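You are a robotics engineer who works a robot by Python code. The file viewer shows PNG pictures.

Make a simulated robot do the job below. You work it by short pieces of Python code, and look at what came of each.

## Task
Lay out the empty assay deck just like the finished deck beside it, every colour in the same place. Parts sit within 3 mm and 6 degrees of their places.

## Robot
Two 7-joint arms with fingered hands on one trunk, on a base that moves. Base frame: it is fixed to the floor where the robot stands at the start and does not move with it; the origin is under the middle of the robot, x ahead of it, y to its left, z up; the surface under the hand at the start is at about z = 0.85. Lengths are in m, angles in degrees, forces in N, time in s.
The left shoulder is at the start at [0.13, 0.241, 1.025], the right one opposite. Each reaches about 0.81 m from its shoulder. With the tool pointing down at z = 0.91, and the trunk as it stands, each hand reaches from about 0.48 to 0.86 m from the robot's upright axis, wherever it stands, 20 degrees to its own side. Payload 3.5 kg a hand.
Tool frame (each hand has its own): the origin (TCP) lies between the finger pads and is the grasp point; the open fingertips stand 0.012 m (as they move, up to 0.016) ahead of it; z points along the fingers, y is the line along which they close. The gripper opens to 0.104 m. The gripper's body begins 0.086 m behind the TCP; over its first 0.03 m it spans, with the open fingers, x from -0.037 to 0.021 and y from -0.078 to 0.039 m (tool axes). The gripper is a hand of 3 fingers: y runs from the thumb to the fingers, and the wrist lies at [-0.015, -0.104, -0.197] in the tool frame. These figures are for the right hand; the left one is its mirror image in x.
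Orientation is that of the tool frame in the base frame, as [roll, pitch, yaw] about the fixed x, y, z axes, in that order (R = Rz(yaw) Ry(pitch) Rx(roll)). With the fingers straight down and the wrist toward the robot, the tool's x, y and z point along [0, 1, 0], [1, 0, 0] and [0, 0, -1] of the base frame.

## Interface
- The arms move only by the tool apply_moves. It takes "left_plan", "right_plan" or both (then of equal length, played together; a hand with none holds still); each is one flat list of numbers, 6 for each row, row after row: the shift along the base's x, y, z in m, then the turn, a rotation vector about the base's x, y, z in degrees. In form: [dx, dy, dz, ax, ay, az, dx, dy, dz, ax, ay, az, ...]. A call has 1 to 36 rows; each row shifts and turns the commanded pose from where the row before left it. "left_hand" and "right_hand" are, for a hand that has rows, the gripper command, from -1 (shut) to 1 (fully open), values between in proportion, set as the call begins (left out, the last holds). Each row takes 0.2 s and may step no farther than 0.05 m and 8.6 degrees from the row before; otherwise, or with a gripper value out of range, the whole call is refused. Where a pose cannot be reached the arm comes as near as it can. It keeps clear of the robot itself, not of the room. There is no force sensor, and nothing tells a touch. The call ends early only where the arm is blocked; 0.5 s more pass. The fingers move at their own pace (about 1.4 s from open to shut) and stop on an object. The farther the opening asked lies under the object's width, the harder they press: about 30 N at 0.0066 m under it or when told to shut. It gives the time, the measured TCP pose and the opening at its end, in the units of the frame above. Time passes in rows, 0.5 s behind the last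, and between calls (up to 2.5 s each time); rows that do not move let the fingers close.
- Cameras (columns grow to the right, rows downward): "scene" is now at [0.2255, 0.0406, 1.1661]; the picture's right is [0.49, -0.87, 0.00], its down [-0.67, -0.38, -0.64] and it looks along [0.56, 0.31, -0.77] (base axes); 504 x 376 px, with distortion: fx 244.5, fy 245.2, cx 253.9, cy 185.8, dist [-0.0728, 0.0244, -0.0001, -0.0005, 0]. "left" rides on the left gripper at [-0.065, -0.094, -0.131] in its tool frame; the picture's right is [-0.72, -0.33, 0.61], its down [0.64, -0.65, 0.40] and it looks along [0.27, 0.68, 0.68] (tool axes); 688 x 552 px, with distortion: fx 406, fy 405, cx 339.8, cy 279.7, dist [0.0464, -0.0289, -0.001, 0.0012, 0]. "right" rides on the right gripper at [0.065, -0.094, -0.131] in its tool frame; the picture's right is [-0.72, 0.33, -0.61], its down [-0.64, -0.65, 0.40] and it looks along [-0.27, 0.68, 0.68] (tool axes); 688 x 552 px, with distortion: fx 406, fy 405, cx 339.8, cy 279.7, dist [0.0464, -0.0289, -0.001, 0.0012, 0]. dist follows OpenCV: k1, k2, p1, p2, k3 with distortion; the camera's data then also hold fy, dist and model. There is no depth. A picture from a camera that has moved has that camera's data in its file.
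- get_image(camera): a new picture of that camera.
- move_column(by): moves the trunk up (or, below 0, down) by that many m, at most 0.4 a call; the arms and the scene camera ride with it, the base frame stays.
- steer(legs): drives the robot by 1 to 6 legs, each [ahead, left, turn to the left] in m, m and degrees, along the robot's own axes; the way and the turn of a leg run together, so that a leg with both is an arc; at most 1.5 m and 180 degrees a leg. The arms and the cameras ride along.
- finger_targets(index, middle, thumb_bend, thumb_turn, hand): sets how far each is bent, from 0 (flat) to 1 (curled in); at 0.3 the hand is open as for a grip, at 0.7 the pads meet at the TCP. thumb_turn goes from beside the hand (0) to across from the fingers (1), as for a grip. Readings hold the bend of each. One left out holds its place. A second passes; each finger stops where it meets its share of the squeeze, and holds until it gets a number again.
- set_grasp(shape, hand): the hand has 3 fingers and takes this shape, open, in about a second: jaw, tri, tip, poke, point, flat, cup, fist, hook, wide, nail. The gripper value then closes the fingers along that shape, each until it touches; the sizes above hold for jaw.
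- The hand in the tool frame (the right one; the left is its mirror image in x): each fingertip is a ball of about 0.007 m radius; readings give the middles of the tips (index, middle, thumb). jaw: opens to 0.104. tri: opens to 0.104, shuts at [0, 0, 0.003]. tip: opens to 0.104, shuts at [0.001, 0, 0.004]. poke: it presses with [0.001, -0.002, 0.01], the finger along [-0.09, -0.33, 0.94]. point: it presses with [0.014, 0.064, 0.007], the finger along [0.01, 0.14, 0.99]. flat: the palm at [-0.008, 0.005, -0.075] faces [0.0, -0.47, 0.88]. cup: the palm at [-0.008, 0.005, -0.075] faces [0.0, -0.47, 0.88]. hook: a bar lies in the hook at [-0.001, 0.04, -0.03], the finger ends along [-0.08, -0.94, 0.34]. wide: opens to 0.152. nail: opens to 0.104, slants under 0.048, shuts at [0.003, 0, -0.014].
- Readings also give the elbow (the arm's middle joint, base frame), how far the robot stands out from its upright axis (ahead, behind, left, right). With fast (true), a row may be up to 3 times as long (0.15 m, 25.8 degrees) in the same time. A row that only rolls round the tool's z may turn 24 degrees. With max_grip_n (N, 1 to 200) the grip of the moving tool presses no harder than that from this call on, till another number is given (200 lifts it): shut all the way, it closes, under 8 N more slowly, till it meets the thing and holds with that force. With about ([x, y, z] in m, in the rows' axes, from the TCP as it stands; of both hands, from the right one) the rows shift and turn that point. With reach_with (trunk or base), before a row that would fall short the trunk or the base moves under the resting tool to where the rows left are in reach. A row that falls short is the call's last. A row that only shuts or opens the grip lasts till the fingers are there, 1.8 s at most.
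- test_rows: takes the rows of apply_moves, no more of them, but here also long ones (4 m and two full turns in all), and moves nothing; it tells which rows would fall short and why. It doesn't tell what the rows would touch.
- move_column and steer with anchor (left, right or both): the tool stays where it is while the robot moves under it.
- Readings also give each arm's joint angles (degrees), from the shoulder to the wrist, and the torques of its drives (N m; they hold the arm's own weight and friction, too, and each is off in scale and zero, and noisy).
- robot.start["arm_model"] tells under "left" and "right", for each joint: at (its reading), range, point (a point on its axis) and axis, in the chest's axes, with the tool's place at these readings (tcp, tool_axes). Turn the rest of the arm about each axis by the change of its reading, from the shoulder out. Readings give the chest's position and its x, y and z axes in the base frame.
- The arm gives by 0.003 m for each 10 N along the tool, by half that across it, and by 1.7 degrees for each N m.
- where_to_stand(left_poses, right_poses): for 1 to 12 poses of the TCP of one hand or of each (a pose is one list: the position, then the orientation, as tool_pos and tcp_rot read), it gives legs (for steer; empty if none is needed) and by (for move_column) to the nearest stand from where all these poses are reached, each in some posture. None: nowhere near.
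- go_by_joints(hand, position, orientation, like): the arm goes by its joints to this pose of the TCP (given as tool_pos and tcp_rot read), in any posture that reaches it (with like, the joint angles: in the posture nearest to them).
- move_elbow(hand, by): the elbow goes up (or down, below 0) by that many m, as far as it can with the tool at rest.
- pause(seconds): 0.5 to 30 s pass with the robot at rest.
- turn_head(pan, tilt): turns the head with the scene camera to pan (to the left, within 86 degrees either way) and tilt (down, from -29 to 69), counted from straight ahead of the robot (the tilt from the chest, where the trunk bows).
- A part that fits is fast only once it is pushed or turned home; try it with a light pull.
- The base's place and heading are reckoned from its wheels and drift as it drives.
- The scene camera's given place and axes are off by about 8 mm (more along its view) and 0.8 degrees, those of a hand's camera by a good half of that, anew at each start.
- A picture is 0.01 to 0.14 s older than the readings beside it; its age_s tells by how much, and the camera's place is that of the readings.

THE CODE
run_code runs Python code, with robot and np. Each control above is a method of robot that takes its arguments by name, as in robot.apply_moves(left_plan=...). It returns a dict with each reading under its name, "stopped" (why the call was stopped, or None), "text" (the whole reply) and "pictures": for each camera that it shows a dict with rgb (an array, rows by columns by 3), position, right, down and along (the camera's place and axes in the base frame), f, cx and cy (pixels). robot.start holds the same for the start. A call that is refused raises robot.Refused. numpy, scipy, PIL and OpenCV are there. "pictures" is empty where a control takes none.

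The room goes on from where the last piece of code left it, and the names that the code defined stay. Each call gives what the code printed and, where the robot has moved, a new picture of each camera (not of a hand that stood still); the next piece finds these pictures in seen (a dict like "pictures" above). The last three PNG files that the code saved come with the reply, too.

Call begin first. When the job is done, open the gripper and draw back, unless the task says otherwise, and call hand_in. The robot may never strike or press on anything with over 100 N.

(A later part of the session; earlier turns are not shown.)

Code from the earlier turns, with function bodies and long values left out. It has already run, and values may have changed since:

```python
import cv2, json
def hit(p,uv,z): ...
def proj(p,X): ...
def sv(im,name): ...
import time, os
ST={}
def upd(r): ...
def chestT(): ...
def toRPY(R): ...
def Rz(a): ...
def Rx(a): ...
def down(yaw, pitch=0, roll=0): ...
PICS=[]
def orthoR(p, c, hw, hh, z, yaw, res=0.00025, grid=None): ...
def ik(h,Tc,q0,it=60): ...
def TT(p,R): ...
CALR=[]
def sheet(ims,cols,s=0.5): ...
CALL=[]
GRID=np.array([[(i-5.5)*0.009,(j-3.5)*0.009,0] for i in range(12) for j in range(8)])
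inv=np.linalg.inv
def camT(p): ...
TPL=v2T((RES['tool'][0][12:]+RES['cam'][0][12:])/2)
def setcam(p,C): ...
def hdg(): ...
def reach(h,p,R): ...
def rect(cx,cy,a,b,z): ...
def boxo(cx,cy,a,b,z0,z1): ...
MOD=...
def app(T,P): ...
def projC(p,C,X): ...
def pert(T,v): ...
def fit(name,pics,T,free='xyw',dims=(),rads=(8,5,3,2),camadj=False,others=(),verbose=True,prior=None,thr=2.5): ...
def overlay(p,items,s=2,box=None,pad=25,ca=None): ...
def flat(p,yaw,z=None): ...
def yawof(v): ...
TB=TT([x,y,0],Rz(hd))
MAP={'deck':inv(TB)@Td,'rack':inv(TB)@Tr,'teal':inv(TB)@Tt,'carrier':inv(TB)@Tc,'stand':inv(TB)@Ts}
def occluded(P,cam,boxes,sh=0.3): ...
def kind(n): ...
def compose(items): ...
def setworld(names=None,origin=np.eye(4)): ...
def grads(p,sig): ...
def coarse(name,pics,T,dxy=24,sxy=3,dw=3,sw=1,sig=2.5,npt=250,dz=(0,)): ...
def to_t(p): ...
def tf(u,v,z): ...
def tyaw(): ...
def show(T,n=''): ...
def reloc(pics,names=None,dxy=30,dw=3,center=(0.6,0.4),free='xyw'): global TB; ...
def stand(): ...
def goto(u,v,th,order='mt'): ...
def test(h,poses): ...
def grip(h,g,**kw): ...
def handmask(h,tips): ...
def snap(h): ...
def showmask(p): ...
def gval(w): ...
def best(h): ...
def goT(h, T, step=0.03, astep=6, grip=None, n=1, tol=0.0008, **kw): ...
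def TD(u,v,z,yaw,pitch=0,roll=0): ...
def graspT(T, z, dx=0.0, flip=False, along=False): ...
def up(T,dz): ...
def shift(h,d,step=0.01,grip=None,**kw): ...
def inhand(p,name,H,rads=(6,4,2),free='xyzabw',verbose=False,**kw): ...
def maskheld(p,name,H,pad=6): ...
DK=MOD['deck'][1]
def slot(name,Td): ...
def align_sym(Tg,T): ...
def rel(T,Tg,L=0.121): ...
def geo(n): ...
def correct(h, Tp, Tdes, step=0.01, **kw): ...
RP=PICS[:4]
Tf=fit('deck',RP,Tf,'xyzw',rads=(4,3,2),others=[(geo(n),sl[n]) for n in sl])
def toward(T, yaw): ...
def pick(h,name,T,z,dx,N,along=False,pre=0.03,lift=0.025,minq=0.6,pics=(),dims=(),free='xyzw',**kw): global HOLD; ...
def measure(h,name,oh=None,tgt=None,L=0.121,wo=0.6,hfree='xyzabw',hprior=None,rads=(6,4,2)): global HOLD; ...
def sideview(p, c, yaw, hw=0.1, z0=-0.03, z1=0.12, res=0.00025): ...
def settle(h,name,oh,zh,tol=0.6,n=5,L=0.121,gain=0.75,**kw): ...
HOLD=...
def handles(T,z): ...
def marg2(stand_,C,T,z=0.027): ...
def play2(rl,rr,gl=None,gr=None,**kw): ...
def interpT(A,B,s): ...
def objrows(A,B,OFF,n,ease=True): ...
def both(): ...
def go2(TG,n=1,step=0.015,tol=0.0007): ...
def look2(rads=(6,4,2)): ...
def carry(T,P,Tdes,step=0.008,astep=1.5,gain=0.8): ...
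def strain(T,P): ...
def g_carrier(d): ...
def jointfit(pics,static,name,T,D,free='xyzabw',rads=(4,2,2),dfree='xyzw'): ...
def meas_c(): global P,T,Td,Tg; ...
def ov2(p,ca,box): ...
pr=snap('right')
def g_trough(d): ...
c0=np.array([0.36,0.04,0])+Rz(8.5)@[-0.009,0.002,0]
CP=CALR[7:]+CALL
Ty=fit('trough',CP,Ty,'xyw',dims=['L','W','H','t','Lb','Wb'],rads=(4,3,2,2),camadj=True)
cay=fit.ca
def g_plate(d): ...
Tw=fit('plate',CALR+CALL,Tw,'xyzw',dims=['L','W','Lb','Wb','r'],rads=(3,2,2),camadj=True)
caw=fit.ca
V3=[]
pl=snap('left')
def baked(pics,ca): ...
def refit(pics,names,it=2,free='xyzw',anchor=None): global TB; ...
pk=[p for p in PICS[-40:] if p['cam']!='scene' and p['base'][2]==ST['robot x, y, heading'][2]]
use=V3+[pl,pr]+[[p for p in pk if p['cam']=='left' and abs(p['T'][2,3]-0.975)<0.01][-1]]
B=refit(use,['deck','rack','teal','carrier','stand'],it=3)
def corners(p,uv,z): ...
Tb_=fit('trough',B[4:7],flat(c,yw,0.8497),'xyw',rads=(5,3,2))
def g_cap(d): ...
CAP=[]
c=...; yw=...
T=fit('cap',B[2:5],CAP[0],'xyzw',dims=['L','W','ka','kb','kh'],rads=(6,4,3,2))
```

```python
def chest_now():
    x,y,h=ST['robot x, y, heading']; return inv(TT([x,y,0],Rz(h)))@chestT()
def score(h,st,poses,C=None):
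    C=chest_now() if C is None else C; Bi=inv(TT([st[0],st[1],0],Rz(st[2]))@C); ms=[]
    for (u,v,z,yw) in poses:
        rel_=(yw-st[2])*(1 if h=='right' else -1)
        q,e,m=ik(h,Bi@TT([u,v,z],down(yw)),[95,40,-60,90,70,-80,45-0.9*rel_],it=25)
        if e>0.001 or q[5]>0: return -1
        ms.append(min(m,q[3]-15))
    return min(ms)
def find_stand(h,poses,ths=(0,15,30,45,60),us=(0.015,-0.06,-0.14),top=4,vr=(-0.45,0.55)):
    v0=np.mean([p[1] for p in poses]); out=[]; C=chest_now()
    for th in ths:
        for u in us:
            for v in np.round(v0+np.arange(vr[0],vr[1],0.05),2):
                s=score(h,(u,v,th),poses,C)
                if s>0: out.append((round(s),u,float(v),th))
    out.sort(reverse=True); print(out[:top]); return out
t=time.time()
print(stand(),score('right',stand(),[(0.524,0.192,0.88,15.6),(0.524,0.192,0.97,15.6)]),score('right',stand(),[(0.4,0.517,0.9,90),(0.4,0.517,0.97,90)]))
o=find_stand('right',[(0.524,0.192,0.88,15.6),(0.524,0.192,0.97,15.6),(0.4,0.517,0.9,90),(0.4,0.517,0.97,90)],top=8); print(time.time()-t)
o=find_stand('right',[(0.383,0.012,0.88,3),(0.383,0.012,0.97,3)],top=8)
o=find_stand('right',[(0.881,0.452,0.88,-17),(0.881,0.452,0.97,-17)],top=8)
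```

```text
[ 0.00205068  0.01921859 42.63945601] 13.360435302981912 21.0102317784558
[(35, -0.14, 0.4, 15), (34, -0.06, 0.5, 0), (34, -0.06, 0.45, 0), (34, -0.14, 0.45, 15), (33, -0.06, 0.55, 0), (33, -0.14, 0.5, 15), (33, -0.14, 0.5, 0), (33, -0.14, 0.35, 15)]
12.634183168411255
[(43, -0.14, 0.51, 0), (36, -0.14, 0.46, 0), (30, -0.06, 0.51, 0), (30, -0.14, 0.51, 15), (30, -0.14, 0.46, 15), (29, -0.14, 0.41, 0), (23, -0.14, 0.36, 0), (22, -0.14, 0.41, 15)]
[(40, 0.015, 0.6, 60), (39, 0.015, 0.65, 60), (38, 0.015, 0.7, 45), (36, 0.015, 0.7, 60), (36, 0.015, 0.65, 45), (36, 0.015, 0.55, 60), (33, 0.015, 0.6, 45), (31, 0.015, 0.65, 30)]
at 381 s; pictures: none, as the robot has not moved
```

```python
goT('right',TD(0.56,0.22,1.06,50))
goto(-0.11,0.47,8)
upd(robot.turn_head(pan=-12,tilt=45))
pr=snap('right'); pl=snap('left'); reloc([pl,pr],dxy=30,dw=3); print(stand())
p1=goT('right',TD(0.48,0.14,1.0,15),grip=gval(0.07))
p2=goT('right',TD(0.51,0.185,0.95,15.6))
T=fit('trough',[p1,p2],TB@MAP['trough_blue'],'xyzw',rads=(5,3,2),camadj=True); show(T)
sv(np.hstack([overlay(p,[('trough',T)],1) for p in(p1,p2)]),'a.png')
```

```text
right at [0.559  0.2199 1.0585] err [-0.9 -0.3 -1.5] [-0.04 -0.23  0.35] q [120  54 -75 110  80 -88  48] w 0.1032
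stand [-0.116  0.481  9.139] out [0.625, 0.24, 0.587, 0.538]
reloc shift [-4.7 15.   0. ] 0.54 q [4355.      0.41    0.67]
[-0.11333901  0.47170269  8.5990904 ]
right at [0.4776 0.1401 0.9997] err [-2.4 -0.3 -0.3] [ 0.14 -0.01  0.15] q [108  80 -72 105  85 -76  19] w 0.0693
right at [0.5119 0.185  0.95  ] err [ 1.8  0.4 -0. ] [-0.01  0.15  0.02] q [102  72 -76 103  77 -68  25] w 0.0693
trough n 358 med|r| 0.15 in<0.7 0.92 pos(r) [ 0.5887 -0.3716  0.8502] rpy(r) [  0.     0.   -83.02] sd [0.45 0.4  0.55 0.24]
 table [0.5243 0.1923 0.8502] [  0.     0.   -74.42]
at 390 s; pictures: scene, right, left, a.png
```

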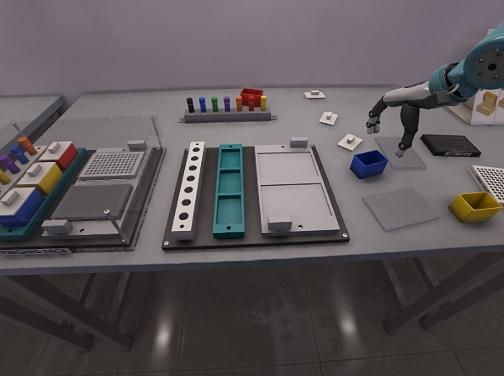

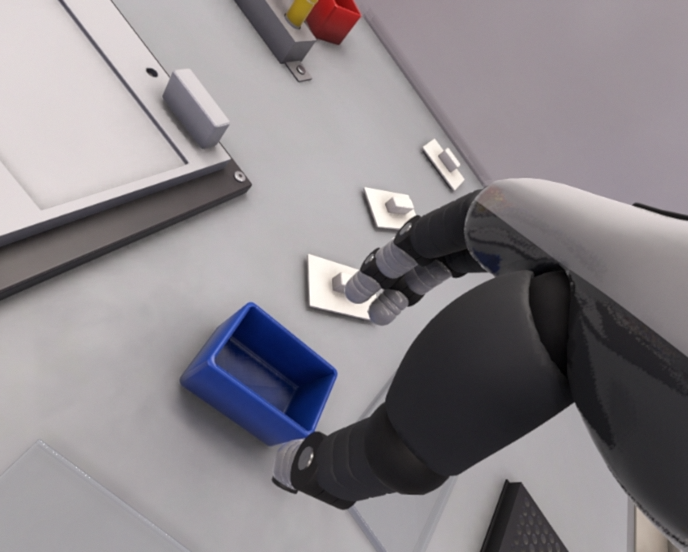

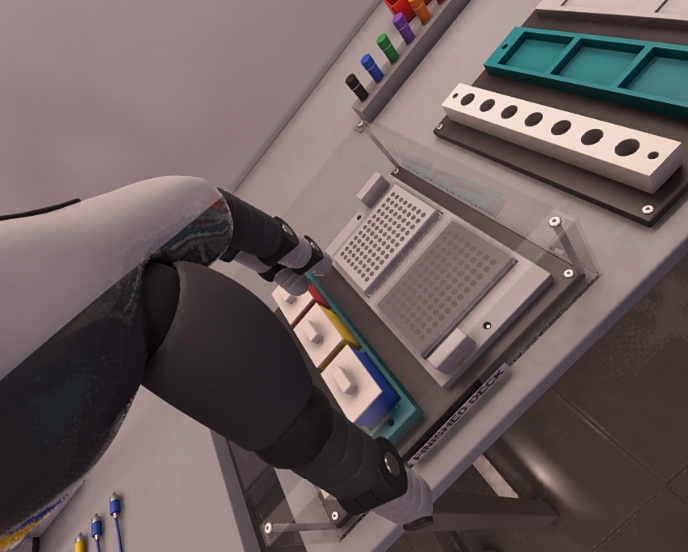

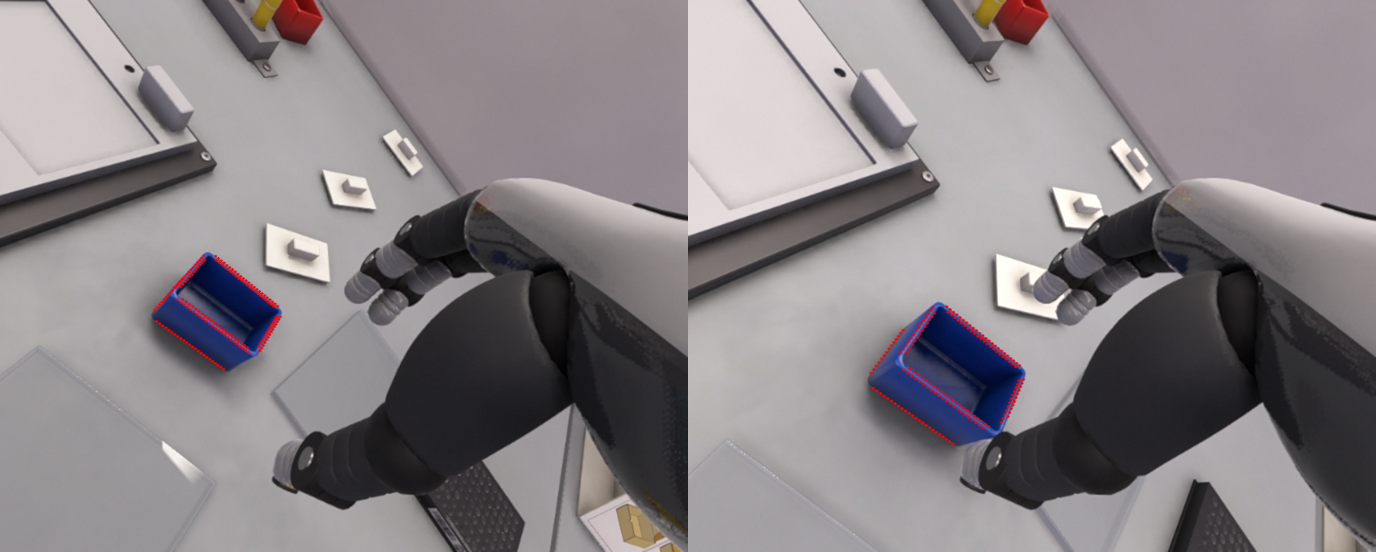

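```python
def g_trough(d):
    H=d['H']; r=3.5
    def rr(a,b,z): return [((-a/2+r,k*b/2,z),(a/2-r,k*b/2,z)) for k in(1,-1)]+[((k*a/2,-b/2+r,z),(k*a/2,b/2-r,z)) for k in(1,-1)]
    s=rr(d['L'],d['W'],H-0.6)+rr(d['L']-2*d['t'],d['W']-2*d['t'],H-0.6)+rr(d['Lb'],d['Wb'],0.8)
    rc=d['rc']; cy=[((i*(34-rc),j*(22-rc)),rc,3,H-3) for i in(1,-1) for j in(1,-1)]
    return dict(segs=s,cyl=cy,boxes=[boxo(0,0,67.2,44-2*rc+1,0.8,H-0.6),boxo(0,0,68-2*rc+1,43.3,0.8,H-0.6),boxo(0,0,65.5,41.5,0.8,H-0.6)])
d=dict(MOD['trough'][1]); d['rc']=3.0; MOD['trough']=(g_trough,d)
_=fit('trough',CP,Ty,'xyw',dims=['rc'],rads=(3,2),camadj=True); MOD['trough'][1].update(fit.d)
T=toward(T,105); MAP.pop('trough_blue')
p=pick('right','trough',T,0.882,0.002,10,pics=[p1,p2],pre=0.035,lift=0.03)
```

```text
trough n 4420 med|r| 0.17 in<0.7 0.92 pos(r) [ 0.4171 -0.5346  0.8497] rpy(r) [ 0.    0.   84.45] sd [0.11 0.12 0.06]
    {'rc': 4.49} [0.13]
right at [0.5236 0.1936 0.9153] err [-0.  -0.6 -1.7] [ 0.05 -0.34  0.07] q [ 98  71 -78 102  74 -63  27] w 0.0693
trough n 645 med|r| 0.20 in<0.7 0.90 pos(r) [ 0.5888 -0.3716  0.8501] rpy(r) [ 0.   0.  97.1] sd [0.35 0.32 0.42 0.17]
right at [0.5243 0.1943 0.891 ] err [0.4 0.  1. ] [ 0.08  0.18 -0.09] q [ 96  71 -79 102  72 -60  28] w 0.0693
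right at [0.5232 0.1935 0.8823] err [-0.5 -0.9  0.3] [-0.37 -0.37 -0.05] q [ 99  71 -84 102  71 -58  29] w 0.0693
trough n 126 med|r| 0.23 in<0.7 0.85 pos(r) [ 0.589  -0.3717  0.8501] rpy(r) [ 0.    0.   97.57] sd [0.14 0.09 0.39]
in tool [-1.3  0.9 32.2]
0.0386 [[0.006, 0.0258, 0.0043], [-0.0106, 0.0256, 0.0036], [0.0005, -0.0287, 0.0035]]
 in hand [-1.6 -0.9 32.2] tilt [ 0.16  0.5  -0.87] q [112.     0.2    0.76]
 in hand [-2.  -1.2 32.2] tilt [ 0.16 -0.11 -1.29] q [116.     0.2    0.89]
at 397 s; pictures: scene, right, a.png
```

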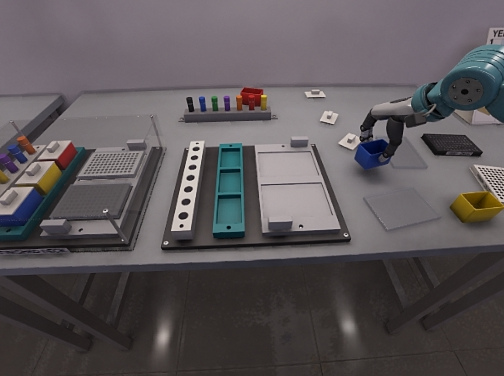

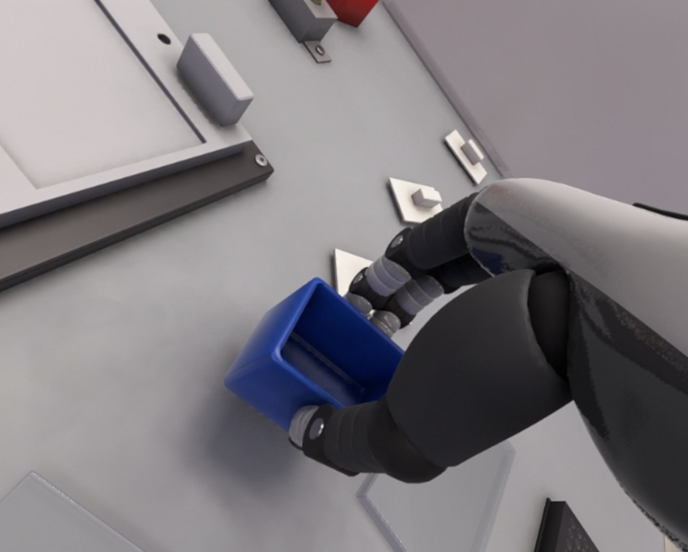

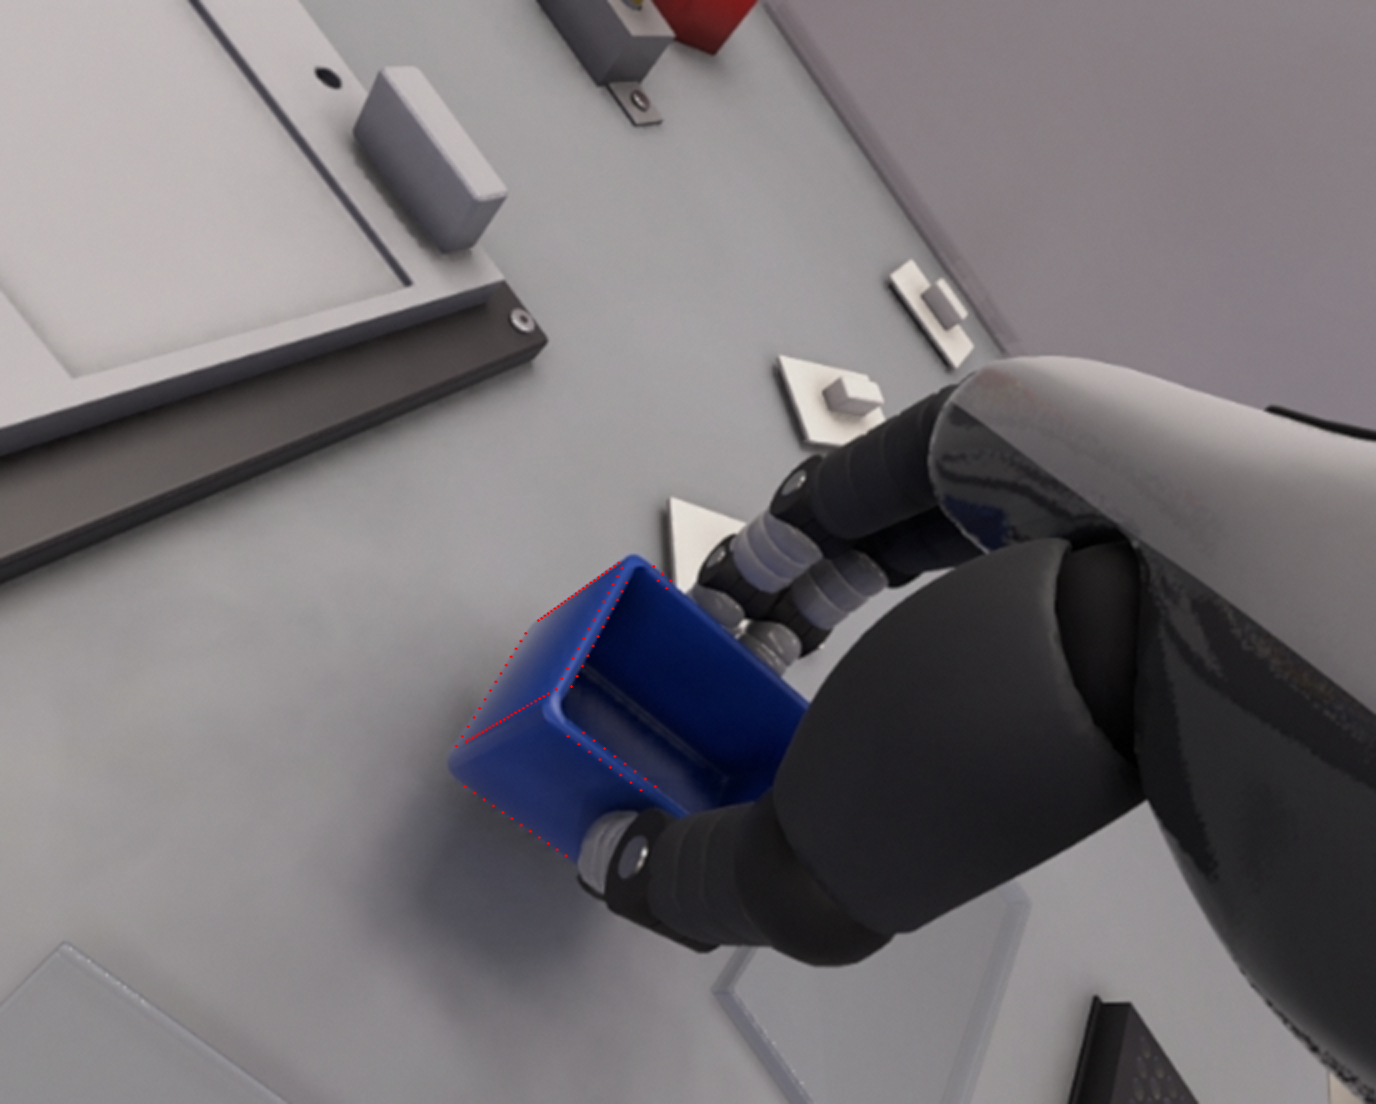

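```python
def sample(G,counts,cam):
    P=[];Tn=[];ci=0; new=[]
    for A,B in G.get('segs',[]):
        A=np.array(A,float);B=np.array(B,float)
        n=counts[ci] if counts else max(3,int(np.linalg.norm(B-A)/G.get('ds',2.5))); ci+=1; new.append(n)
        t=(np.arange(n)+1.0)/(n+1); P.append(A+t[:,None]*(B-A)); Tn.append(np.tile((B-A)/np.linalg.norm(B-A),(n,1)))
    for C,r in G.get('circ',[]):
        n=20; a=np.arange(n)*2*np.pi/n
        P.append(np.array(C)+r*np.c_[np.cos(a),np.sin(a),0*a]); Tn.append(np.c_[-np.sin(a),np.cos(a),0*a])
    for cy in G.get('cyl',[]):
        (x,y),r,z0,z1=cy[:4]
        v=cam[:2]-[x,y]; D=np.linalg.norm(v); a0=np.arctan2(v[1],v[0]); da=np.arccos(min(1,r/max(D,1e-6)))
        for a in(a0+da,a0-da):
            n=counts[ci] if counts else (max(3,int((z1-z0)/1.5)) if len(cy)<5 or np.cos(a-cy[4])>0.72 else 0); ci+=1; new.append(n)
            zz=z0+(z1-z0)*(np.arange(n)+0.5)/max(n,1)
            P.append(np.c_[np.full(n,x+r*np.cos(a)),np.full(n,y+r*np.sin(a)),zz]); Tn.append(np.tile([0,0,1.],(n,1)))
    return np.vstack(P),np.vstack(Tn),new
def compose(items):
    G=dict(segs=[],circ=[],cyl=[],boxes=[])
    for n,T in items:
        gf,d=MOD[kind(n)]; g=gf(d); M=T.copy(); M[:3,3]*=1000
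        G['segs']+=[(app(M,A),app(M,B)) for A,B in g.get('segs',[])]
        G['circ']+=[(app(M,C),r) for C,r in g.get('circ',[])]
        G['cyl']+=[(tuple(app(M,[*c[0],(c[2]+c[3])/2])[:2]),c[1],c[2]+M[2,3],c[3]+M[2,3])+tuple(a+np.radians(yawof(M[:3,0])) for a in c[4:]) for c in g.get('cyl',[])]
        G['boxes']+=[(b[0],b[1],inv(M) if len(b)==2 else b[2]@inv(M)) for b in g.get('boxes',[])]
    return G
def g_trough(d):
    H=d['H']; r=3.5
    def rr(a,b,z): return [((-a/2+r,k*b/2,z),(a/2-r,k*b/2,z)) for k in(1,-1)]+[((k*a/2,-b/2+r,z),(k*a/2,b/2-r,z)) for k in(1,-1)]
    s=rr(d['L'],d['W'],H-0.6)+rr(d['L']-2*d['t'],d['W']-2*d['t'],H-0.6)+rr(d['Lb'],d['Wb'],0.8)
    rc=d['rc']; cy=[((i*(34-rc),j*(22-rc)),rc,3,H-3,np.arctan2(j,i)) for i in(1,-1) for j in(1,-1)]
    return dict(segs=s,cyl=cy,ds=1.5,boxes=[boxo(0,0,67.2,44-2*rc+1,0.8,H-0.6),boxo(0,0,68-2*rc+1,43.3,0.8,H-0.6),boxo(0,0,65,41,0.8,H-0.6)])
MOD['trough']=(g_trough,MOD['trough'][1])
_=fit('trough',CP,Ty,'xyw',dims=['rc'],rads=(3,2),camadj=True); MOD['trough'][1].update(fit.d)
HOLD=inhand(p,'trough',HOLD)
def pocket(k):  # trough place relative to the deck frame: k=-1 near, 0, 1 far
    M=toward0(MAP['teal']); return inv(MAP['deck'])@M@TT([k*MOD['teal'][1]['p']/1000,0,ZP],np.eye(3))
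def toward0(M): return M if M[0,0]>0 else M@TT([0,0,0],Rz(180))
ZP=0.004
goT('right',TD(0.52,0.2,0.97,20),step=0.02)
p1=goT('right',TD(0.42,0.42,0.98,70),step=0.025)
T=TD(0.29,0.68,1.02,-10,-5); print(reach('left',T[:3,3],T[:3,:3])); pl=goT('left',T)
p2=goT('right',TD(0.40,0.50,0.96,90),step=0.025); HOLD=inhand(p2,'trough',HOLD)
pl=snap('left')
DECK=['deck','rack','teal','carrier']; setworld(DECK,MAP['deck'])
Td=fit('world',[maskheld(p,'trough',HOLD) for p in(p1,p2)]+[pl],TB@MAP['deck'],'xyzw',rads=(4,2,2),camadj=True); show(Td,'deck')
sv(np.hstack([overlay(p,[('world',Td),('trough',p2['T']@HOLD)],1) for p in(p2,pl)]),'a.png')
```

```text
trough n 6430 med|r| 0.15 in<0.7 0.94 pos(r) [ 0.4171 -0.5346  0.8497] rpy(r) [ 0.    0.   84.44] sd [0.11 0.12 0.05]
    {'rc': 4.51} [0.13]
 in hand [-1.8 -1.3 32.4] tilt [ 0.04  0.16 -0.61] q [146.     0.14   0.97]
right at [0.5198 0.1999 0.9713] err [-0.1 -0.1  1.3] [ 0.06 -0.08 -0.05] q [107  69 -77 100  81 -70  20] w 0.0391
right at [0.4189 0.4182 0.9785] err [-0.7 -1.9 -1.5] [-0.28  0.26  0.22] q [107  49 -75 108  98 -69  -1] w 0.0391
(np.float64(0.0), 13, array([133.,  51., -88., 131.,  91., -81.,  64.]))
left at [0.2905 0.6818 1.0176] err [ 0.1  1.9 -2.4] [0.15 0.05 0.  ] q [140  51 -96 132  92 -77  64] w 0.0981
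right at [0.4015 0.4999 0.96  ] err [1.5 0.2 0. ] [ 0.31  0.26 -0.08] q [104  35 -75  99 103 -69 -17] w 0.0391
 in hand [-1.9 -1.2 32.4] tilt [ 0.06 -0.09 -0.4 ] q [147.     0.21   0.96]
world n 3811 med|r| 0.29 in<0.7 0.81 pos(r) [ 0.5823 -0.0919  0.8593] rpy(r) [ 0.    0.   -8.42] sd [0.29 0.32 0.31 0.04]
deck table [0.4761 0.4679 0.8593] [0.   0.   0.18]
at 404 s; pictures: scene, right, left, a.png
```

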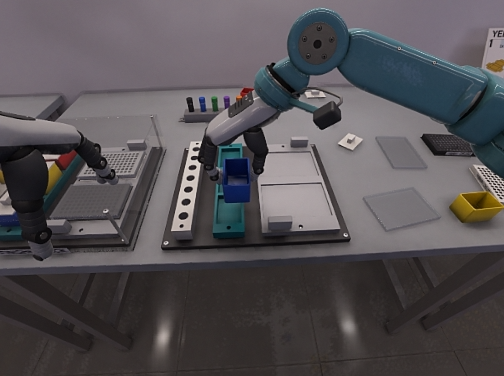

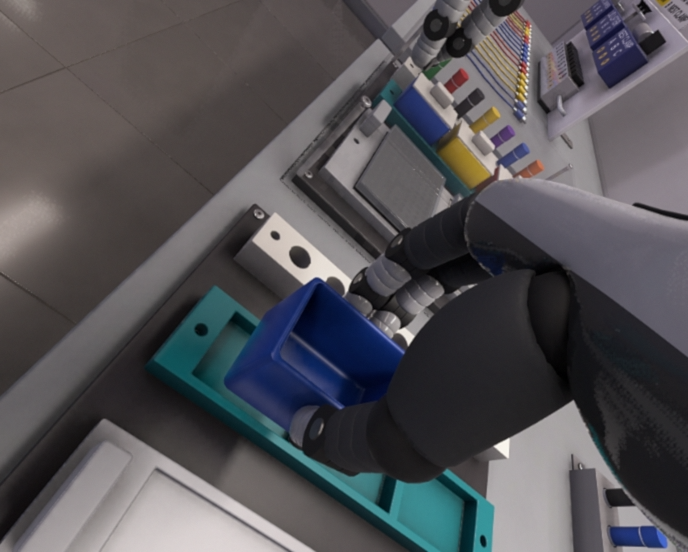

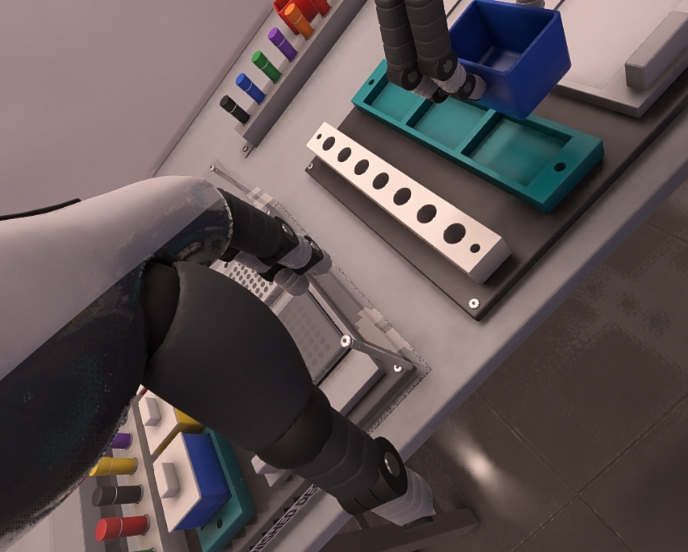

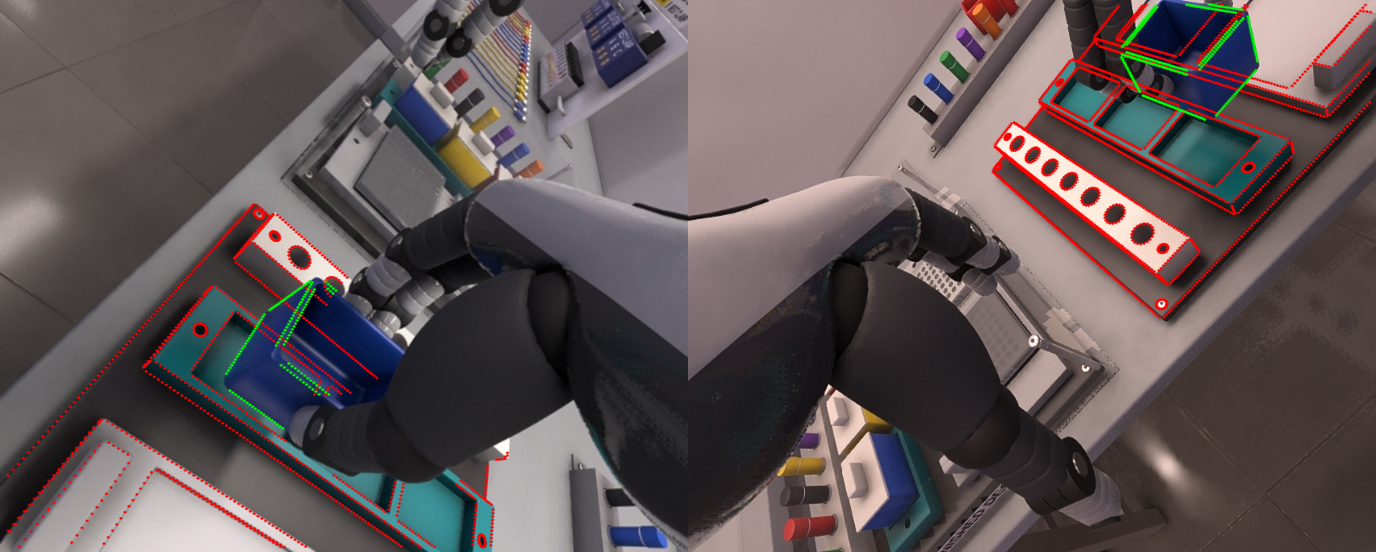

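```python
def mask_other(q,p):
    # hide in picture q the hand that took picture p
    m=q['mask'].copy(); C=camT(q); tips=np.array(p['tips'],float); sg=1 if p['cam']=='right' else -1
    def ball(X,r):
        X=app(p['T'],np.array(X,float)); v=X-C[:3,3]; D=np.linalg.norm(v); v/=D
        if v@C[:3,2]<0.3: return np.zeros((0,2))
        a=np.cross(v,[0.1,0.2,1.]);a/=np.linalg.norm(a);b=np.cross(v,a); an=np.linspace(0,6.283,12)
        return projC(q,C,X+r*(np.cos(an)[:,None]*a+np.sin(an)[:,None]*b))
    chains=[]
    for t in tips[:2]:
        if t[2]>-0.03: chains.append([(t,0.009),([t[0],0.5*t[1]+0.032,-0.033],0.013),([t[0],0.025,-0.085],0.016)])
    t=tips[2]; chains.append([(t,0.010),([0,0.5*t[1]-0.024,-0.016],0.012),([0,0.25*t[1]-0.035,-0.05],0.014),([0,-0.028,-0.085],0.02)])
    chains.append([([-0.008*sg,0.02,-0.085],0.025),([-0.01*sg,-0.05,-0.13],0.035),([-0.015*sg,-0.104,-0.197],0.06)])
    for ch in chains:
        for (a,ra),(b,rb) in zip(ch[:-1],ch[1:]):
            P=np.vstack([ball(a,ra),ball(b,rb)])
            if len(P)>3: cv2.fillPoly(m,[cv2.convexHull(np.clip(P,-2000,2000).astype(np.int32))],1)
    o={k:v for k,v in q.items() if not isinstance(k,tuple)}; o['mask']=m; return o
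def jmeas(h,name,Mt,oh=None,L=0.034,static=None,free='xyzabw',hfree='xyzabw',hprior=None):
    global HOLD,Td
    p=snap(h); HOLD=inhand(p,name,HOLD,rads=(4,2),free=hfree,prior=hprior); pics=[p]
    if oh: pics.append(mask_other(snap(oh),p))
    Tj,Td=jointfit(pics,static or DECK,name,p['T']@HOLD,Td,free=free,rads=(3,2)); Tg=align_sym(Td@Mt,Tj); print(np.round(fit.q,2),end='')
    M=rel(Tj,Tg,L); jmeas.pics=pics; jmeas.p=p; jmeas.Tj=Tj
    return M,Tj,Tg
def jshow(s=2,name='a.png',half=170):
    ims=[]
    for p,ca in zip(jmeas.pics,jointfit.ca):
        u,v=proj(p,jmeas.Tj[:3,3])[0]; u=int(np.clip(u,half,688-half)); v=int(np.clip(v,half,552-half))
        ims.append(overlay(p,[('joint',Td,jointfit.d)],s,box=(u-half,v-half,u+half,v+half),ca=ca))
    sv(np.hstack(ims),name)
def jsettle(h,name,Mt,oh,zh,tol=0.5,n=5,L=0.034,ztol=0.0015,atol=0.6,**kw):
    for k in range(n):
        M,Tj,Tg=jmeas(h,name,Mt,oh,L,**kw)
        e=[app(M,[s*L,0,0])-[s*L,0,zh] for s in(1,-1)]
        if max(np.linalg.norm(x[:2]) for x in e)*1000<tol and abs(M[2,3]-zh)<ztol and np.abs(toRPY(M[:3,:3])[:2]).max()<atol: break
        if k==n-1: break
        Tdes=up(Tg,zh); g=1 if np.linalg.norm(Tdes[:3,3]-Tj[:3,3])>0.003 else 0.75
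        correct(h,Tj,interpT(Tj,Tdes,g),0.006)
    return M,Tj,Tg
Mt=pocket(-1)
goT('right',up(align_sym(Td@Mt,p2['T']@HOLD),0.035)@inv(HOLD),step=0.015)
M,Tj,Tg=jsettle('right','trough',Mt,'left',0.017)
jshow()
```

```text
right at [0.3975 0.5184 0.9327] err [0.3 0.7 0.3] [-0.13 -0.37  0.15] q [101  32 -77 100  98 -66 -15] w 0.0391
 in hand [-1.8 -1.4 32.6] tilt [ 0.27  0.12 -0.31] q [147.     0.25   0.99]
[2455.      0.24    0.82] rel mid [-0.52 -0.07 35.21] ends [-0.52 -0.05 35.02] [-0.52 -0.09 35.41] rpy [0.17 0.33 0.03]
 in hand [-1.7 -1.5 32.3] tilt [ 0.18  0.08 -0.32] q [147.     0.23   0.98]
[2449.      0.25    0.83] rel mid [ 0.24  0.5  18.08] ends [ 0.24  0.5  18.14] [ 0.24  0.5  18.02] rpy [ 0.06 -0.1  -0.  ]
 in hand [-1.8 -1.4 32.3] tilt [ 0.11  0.04 -0.36] q [147.     0.22   0.96]
[2420.      0.24    0.83] rel mid [ 0.17 -0.77 16.58] ends [ 0.17 -0.76 16.62] [ 0.17 -0.78 16.53] rpy [-0.   -0.08  0.02]
 in hand [-1.5 -1.5 32.5] tilt [ 0.53  0.5  -0.3 ] q [147.     0.21   0.95]
[2448.      0.24    0.83] rel mid [-0.39  0.89 16.95] ends [-0.4   0.91 17.3 ] [-0.39  0.88 16.6 ] rpy [ 0.44 -0.59  0.03]
 in hand [-1.2 -2.1 32.8] tilt [ 1.21  1.12 -0.28] q [149.     0.25   0.95]
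[2448.      0.25    0.84] rel mid [ 0.38  0.75 16.44] ends [ 0.38  0.72 16.8 ] [ 0.38  0.78 16.09] rpy [ 0.58 -0.6  -0.05]
at 408 s; pictures: scene, right, a.png
```

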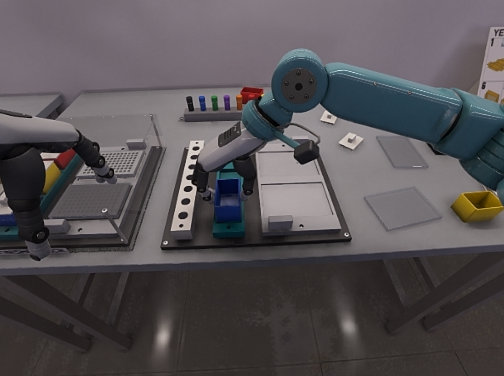

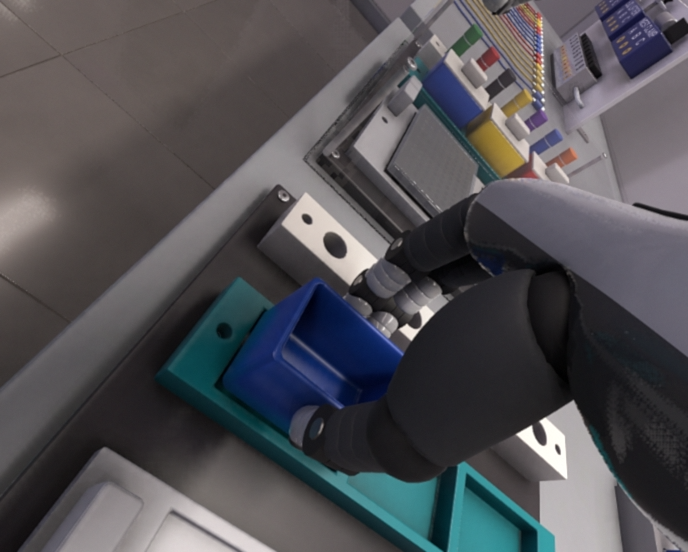

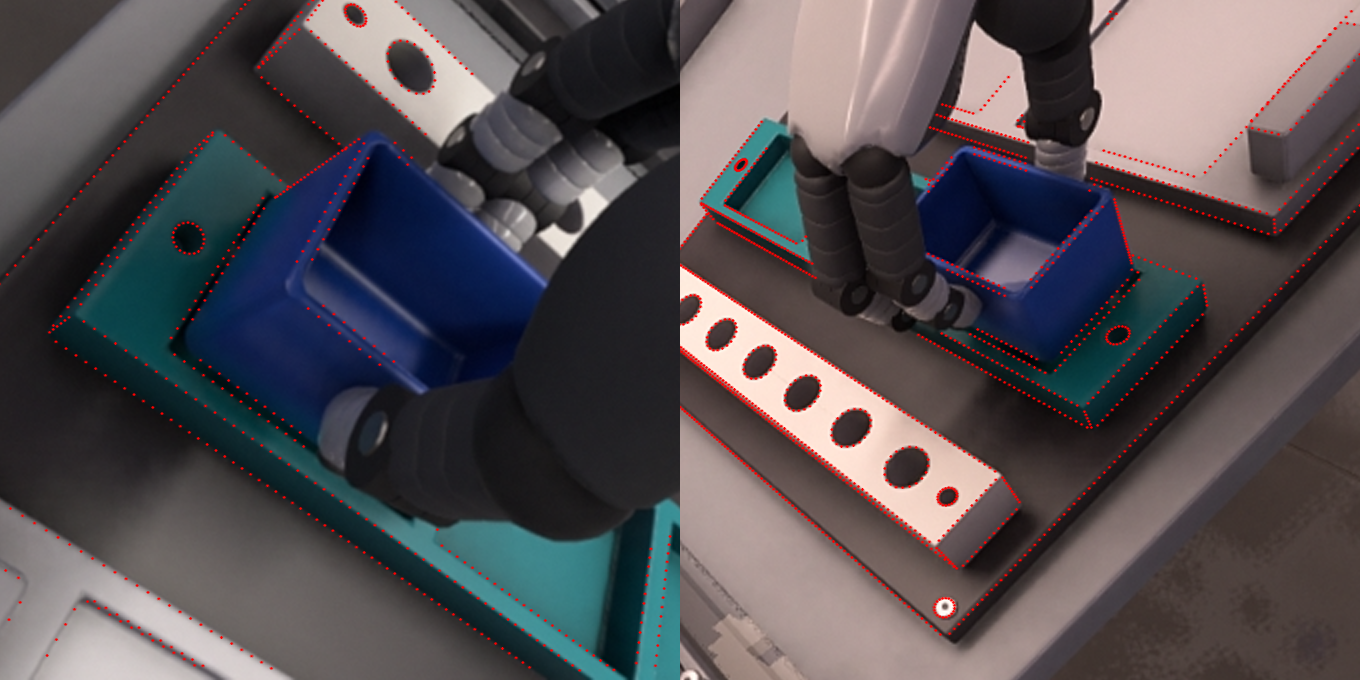

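```python
def descend(h,name,Mt,oh,M,Tj,Tg,zs,g=0.6,L=0.034,**kw):
    for z in zs:
        d=up(Tg,z)[:3,3]-Tj[:3,3]; d[:2]*=g; z0=M[2,3]
        shift(h,d,0.002); M,Tj,Tg=jmeas(h,name,Mt,oh,L,**kw)
        if M[2,3]>z+0.0022 or np.abs(toRPY(M[:3,:3])[:2]).max()>2.5: print('not sinking'); return M,Tj,Tg,False
    return M,Tj,Tg,True
M,Tj,Tg,ok=descend('right','trough',Mt,'left',M,Tj,Tg,[0.010,0.005,0.002,0.0])
jshow()
```

```text
in hand [-1.  -3.1 32.3] tilt [ 1.91  1.07 -0.24] q [149.     0.33   0.87]
[2356.      0.27    0.82] rel mid [ 0.54 -0.62 10.17] ends [ 0.54 -0.68 10.28] [ 0.54 -0.56 10.06] rpy [ 0.34 -0.18 -0.1 ]
 in hand [-0.3 -4.8 31.2] tilt [2.76 1.43 0.14] q [130.     0.34   0.84]
[2298.      0.25    0.81] rel mid [1.61 2.74 6.37] ends [1.6  2.41 6.9 ] [1.61 3.08 5.83] rpy [ 2.1  -0.91 -0.56]
 in hand [-0.9 -6.  28.7] tilt [ 2.81  0.11 -1.09] q [144.     0.54   0.6 ]
[2279.      0.35    0.77] rel mid [0.87 1.84 4.22] ends [0.86 1.44 4.97] [0.88 2.25 3.48] rpy [ 1.58 -1.26 -0.68]
not sinking
at 410 s; pictures: scene, right, a.png
```

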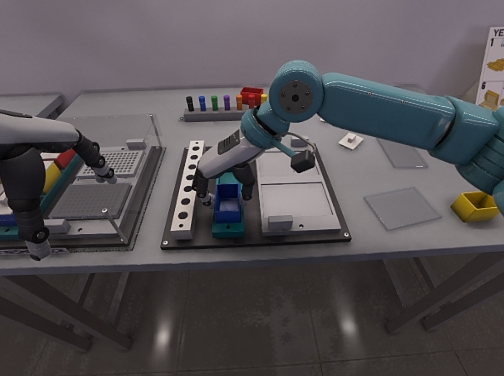

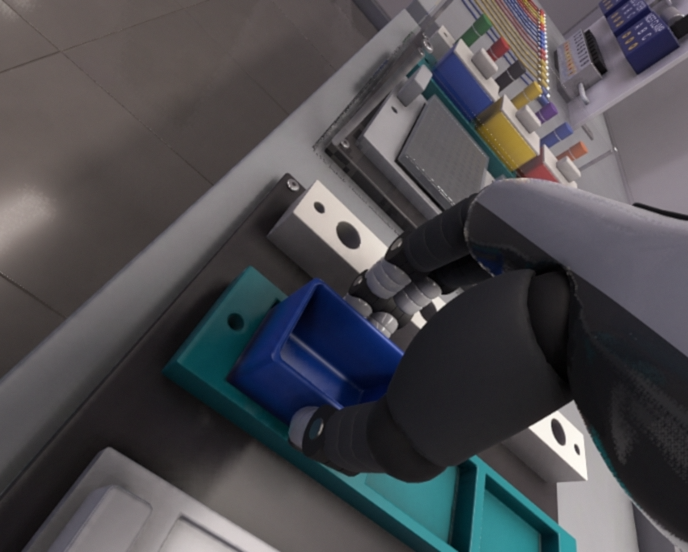

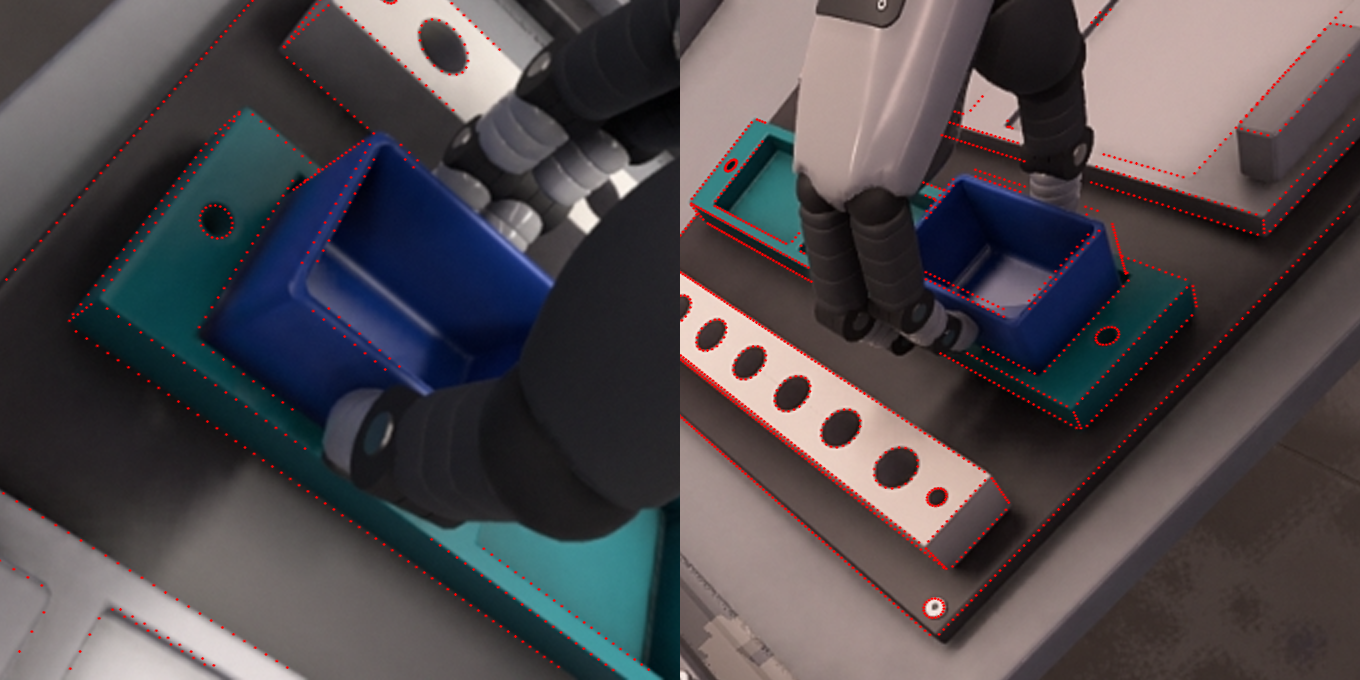

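```python
def jmeas(h,name,Mt,oh=None,L=0.034,static=None,free='xyzabw',hfree='xyzabw',hprior=None):
    global HOLD,Td
    static=static or DECK
    p=snap(h); oth=[(geo(n),Td@inv(MAP['deck'])@MAP[n]) for n in static]
    HOLD=inhand(p,name,HOLD,rads=(3,2),free=hfree,prior=hprior or dict(x=.5,y=.5,z=.3,a=.4,b=.4,w=.5),others=oth); pics=[p]
    if oh: pics.append(mask_other(snap(oh),p))
    Tj,Td=jointfit(pics,static,name,p['T']@HOLD,Td,free=free,rads=(3,2)); Tg=align_sym(Td@Mt,Tj); print(np.round(fit.q,2),end='')
    M=rel(Tj,Tg,L); jmeas.pics=pics; jmeas.p=p; jmeas.Tj=Tj
    return M,Tj,Tg
HOLD=TT([-0.0018,-0.0014,0.0324],Rx(180))
M,Tj,Tg=jmeas('right','trough',Mt,'left'); jshow()
```

```text
in hand [-1.8 -1.5 32.4] tilt [-0.05  0.15 -0.16] q [101.     0.4    0.82]
[2326.      0.32    0.8 ] rel mid [-0.5  -1.14  2.87] ends [-0.5  -1.21  2.86] [-0.5  -1.07  2.88] rpy [-0.18  0.01 -0.12]
at 410 s; pictures: a.png
```

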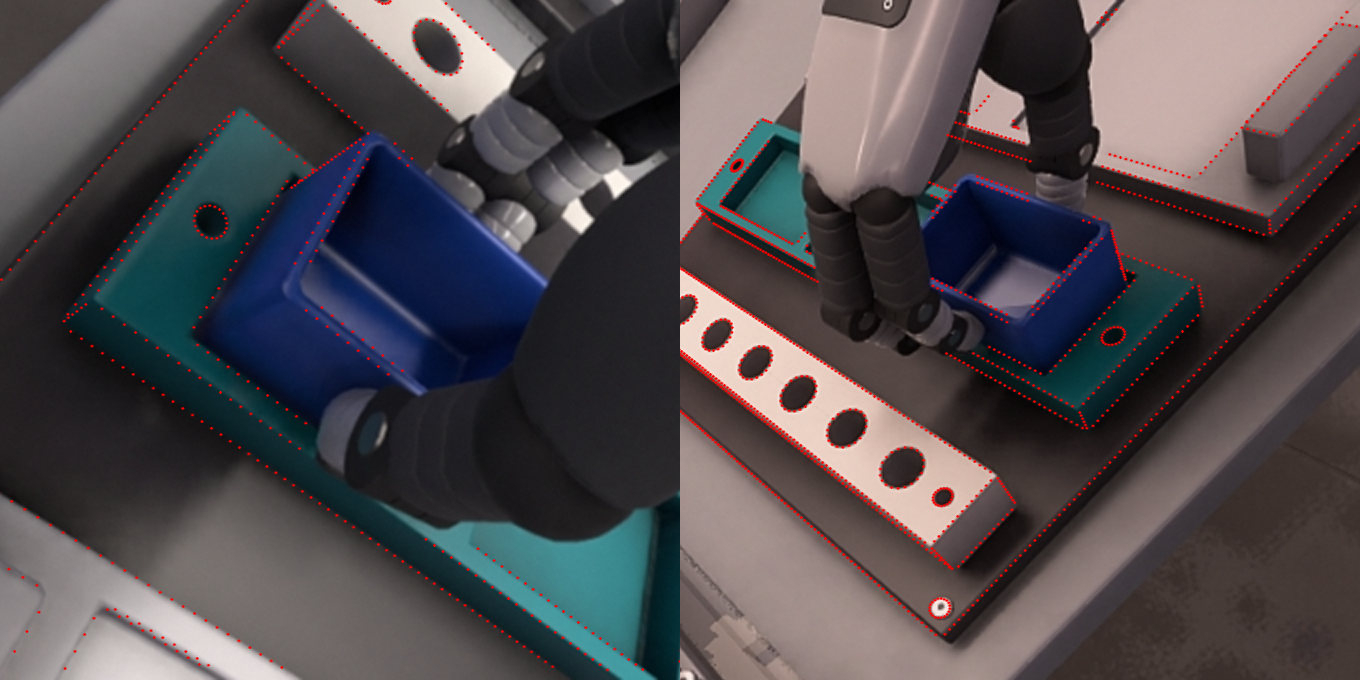

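```python
SAVE=dict(MAP)
RW=[('deck',np.eye(4))]+[(n,up(slot(n,np.eye(4)),0.0017)) for n in('rack','teal','carrier')]
def g_ref(d):
    it=RW+[('cap_%d'%k,TT([(k-1)*0.0771,DK['v2']/1000,d['cz']/1000],np.eye(3))) for k in range(3)]
    G=compose(it); G['boxes']+=[boxo((k-1)*77.1,DK['v2'],68,44,0,d['cz']-1) for k in range(3)]+[boxo(k*54.76,DK['v3'],86,128,0,24) for k in(1,-1)]; return G
MOD['ref']=(g_ref,dict(cz=51))
Tf=fit('ref',RP,Tf,'xyzw',dims=['cz'],rads=(4,3,2,2),camadj=True); RPB=baked(RP,fit.ca); MOD['ref'][1].update(fit.d)
sv(np.hstack([overlay(p,[('ref',Tf)],2,box=(0,0,400,552)) for p in(RPB[1],RPB[3])]),'b.png')
shift('right',[0,0,-0.002],0.002); M,Tj,Tg=jmeas('right','trough',Mt,'left')
```

```text
ref n 7193 med|r| 0.26 in<0.7 0.82 pos(r) [0.6545 0.309  0.8598] rpy(r) [ 0.    0.   -8.66] sd [0.29 0.28 0.25 0.04]
    {'cz': 51.43} [0.16]
 in hand [-1.8 -1.6 32.5] tilt [-0.11  0.26 -0.29] q [101.     0.43   0.82]
[2334.      0.3     0.79] rel mid [-0.49 -1.26  2.8 ] ends [-0.49 -1.37  2.82] [-0.49 -1.14  2.77] rpy [-0.39 -0.05 -0.2 ]
at 411 s; pictures: scene, b.png
```

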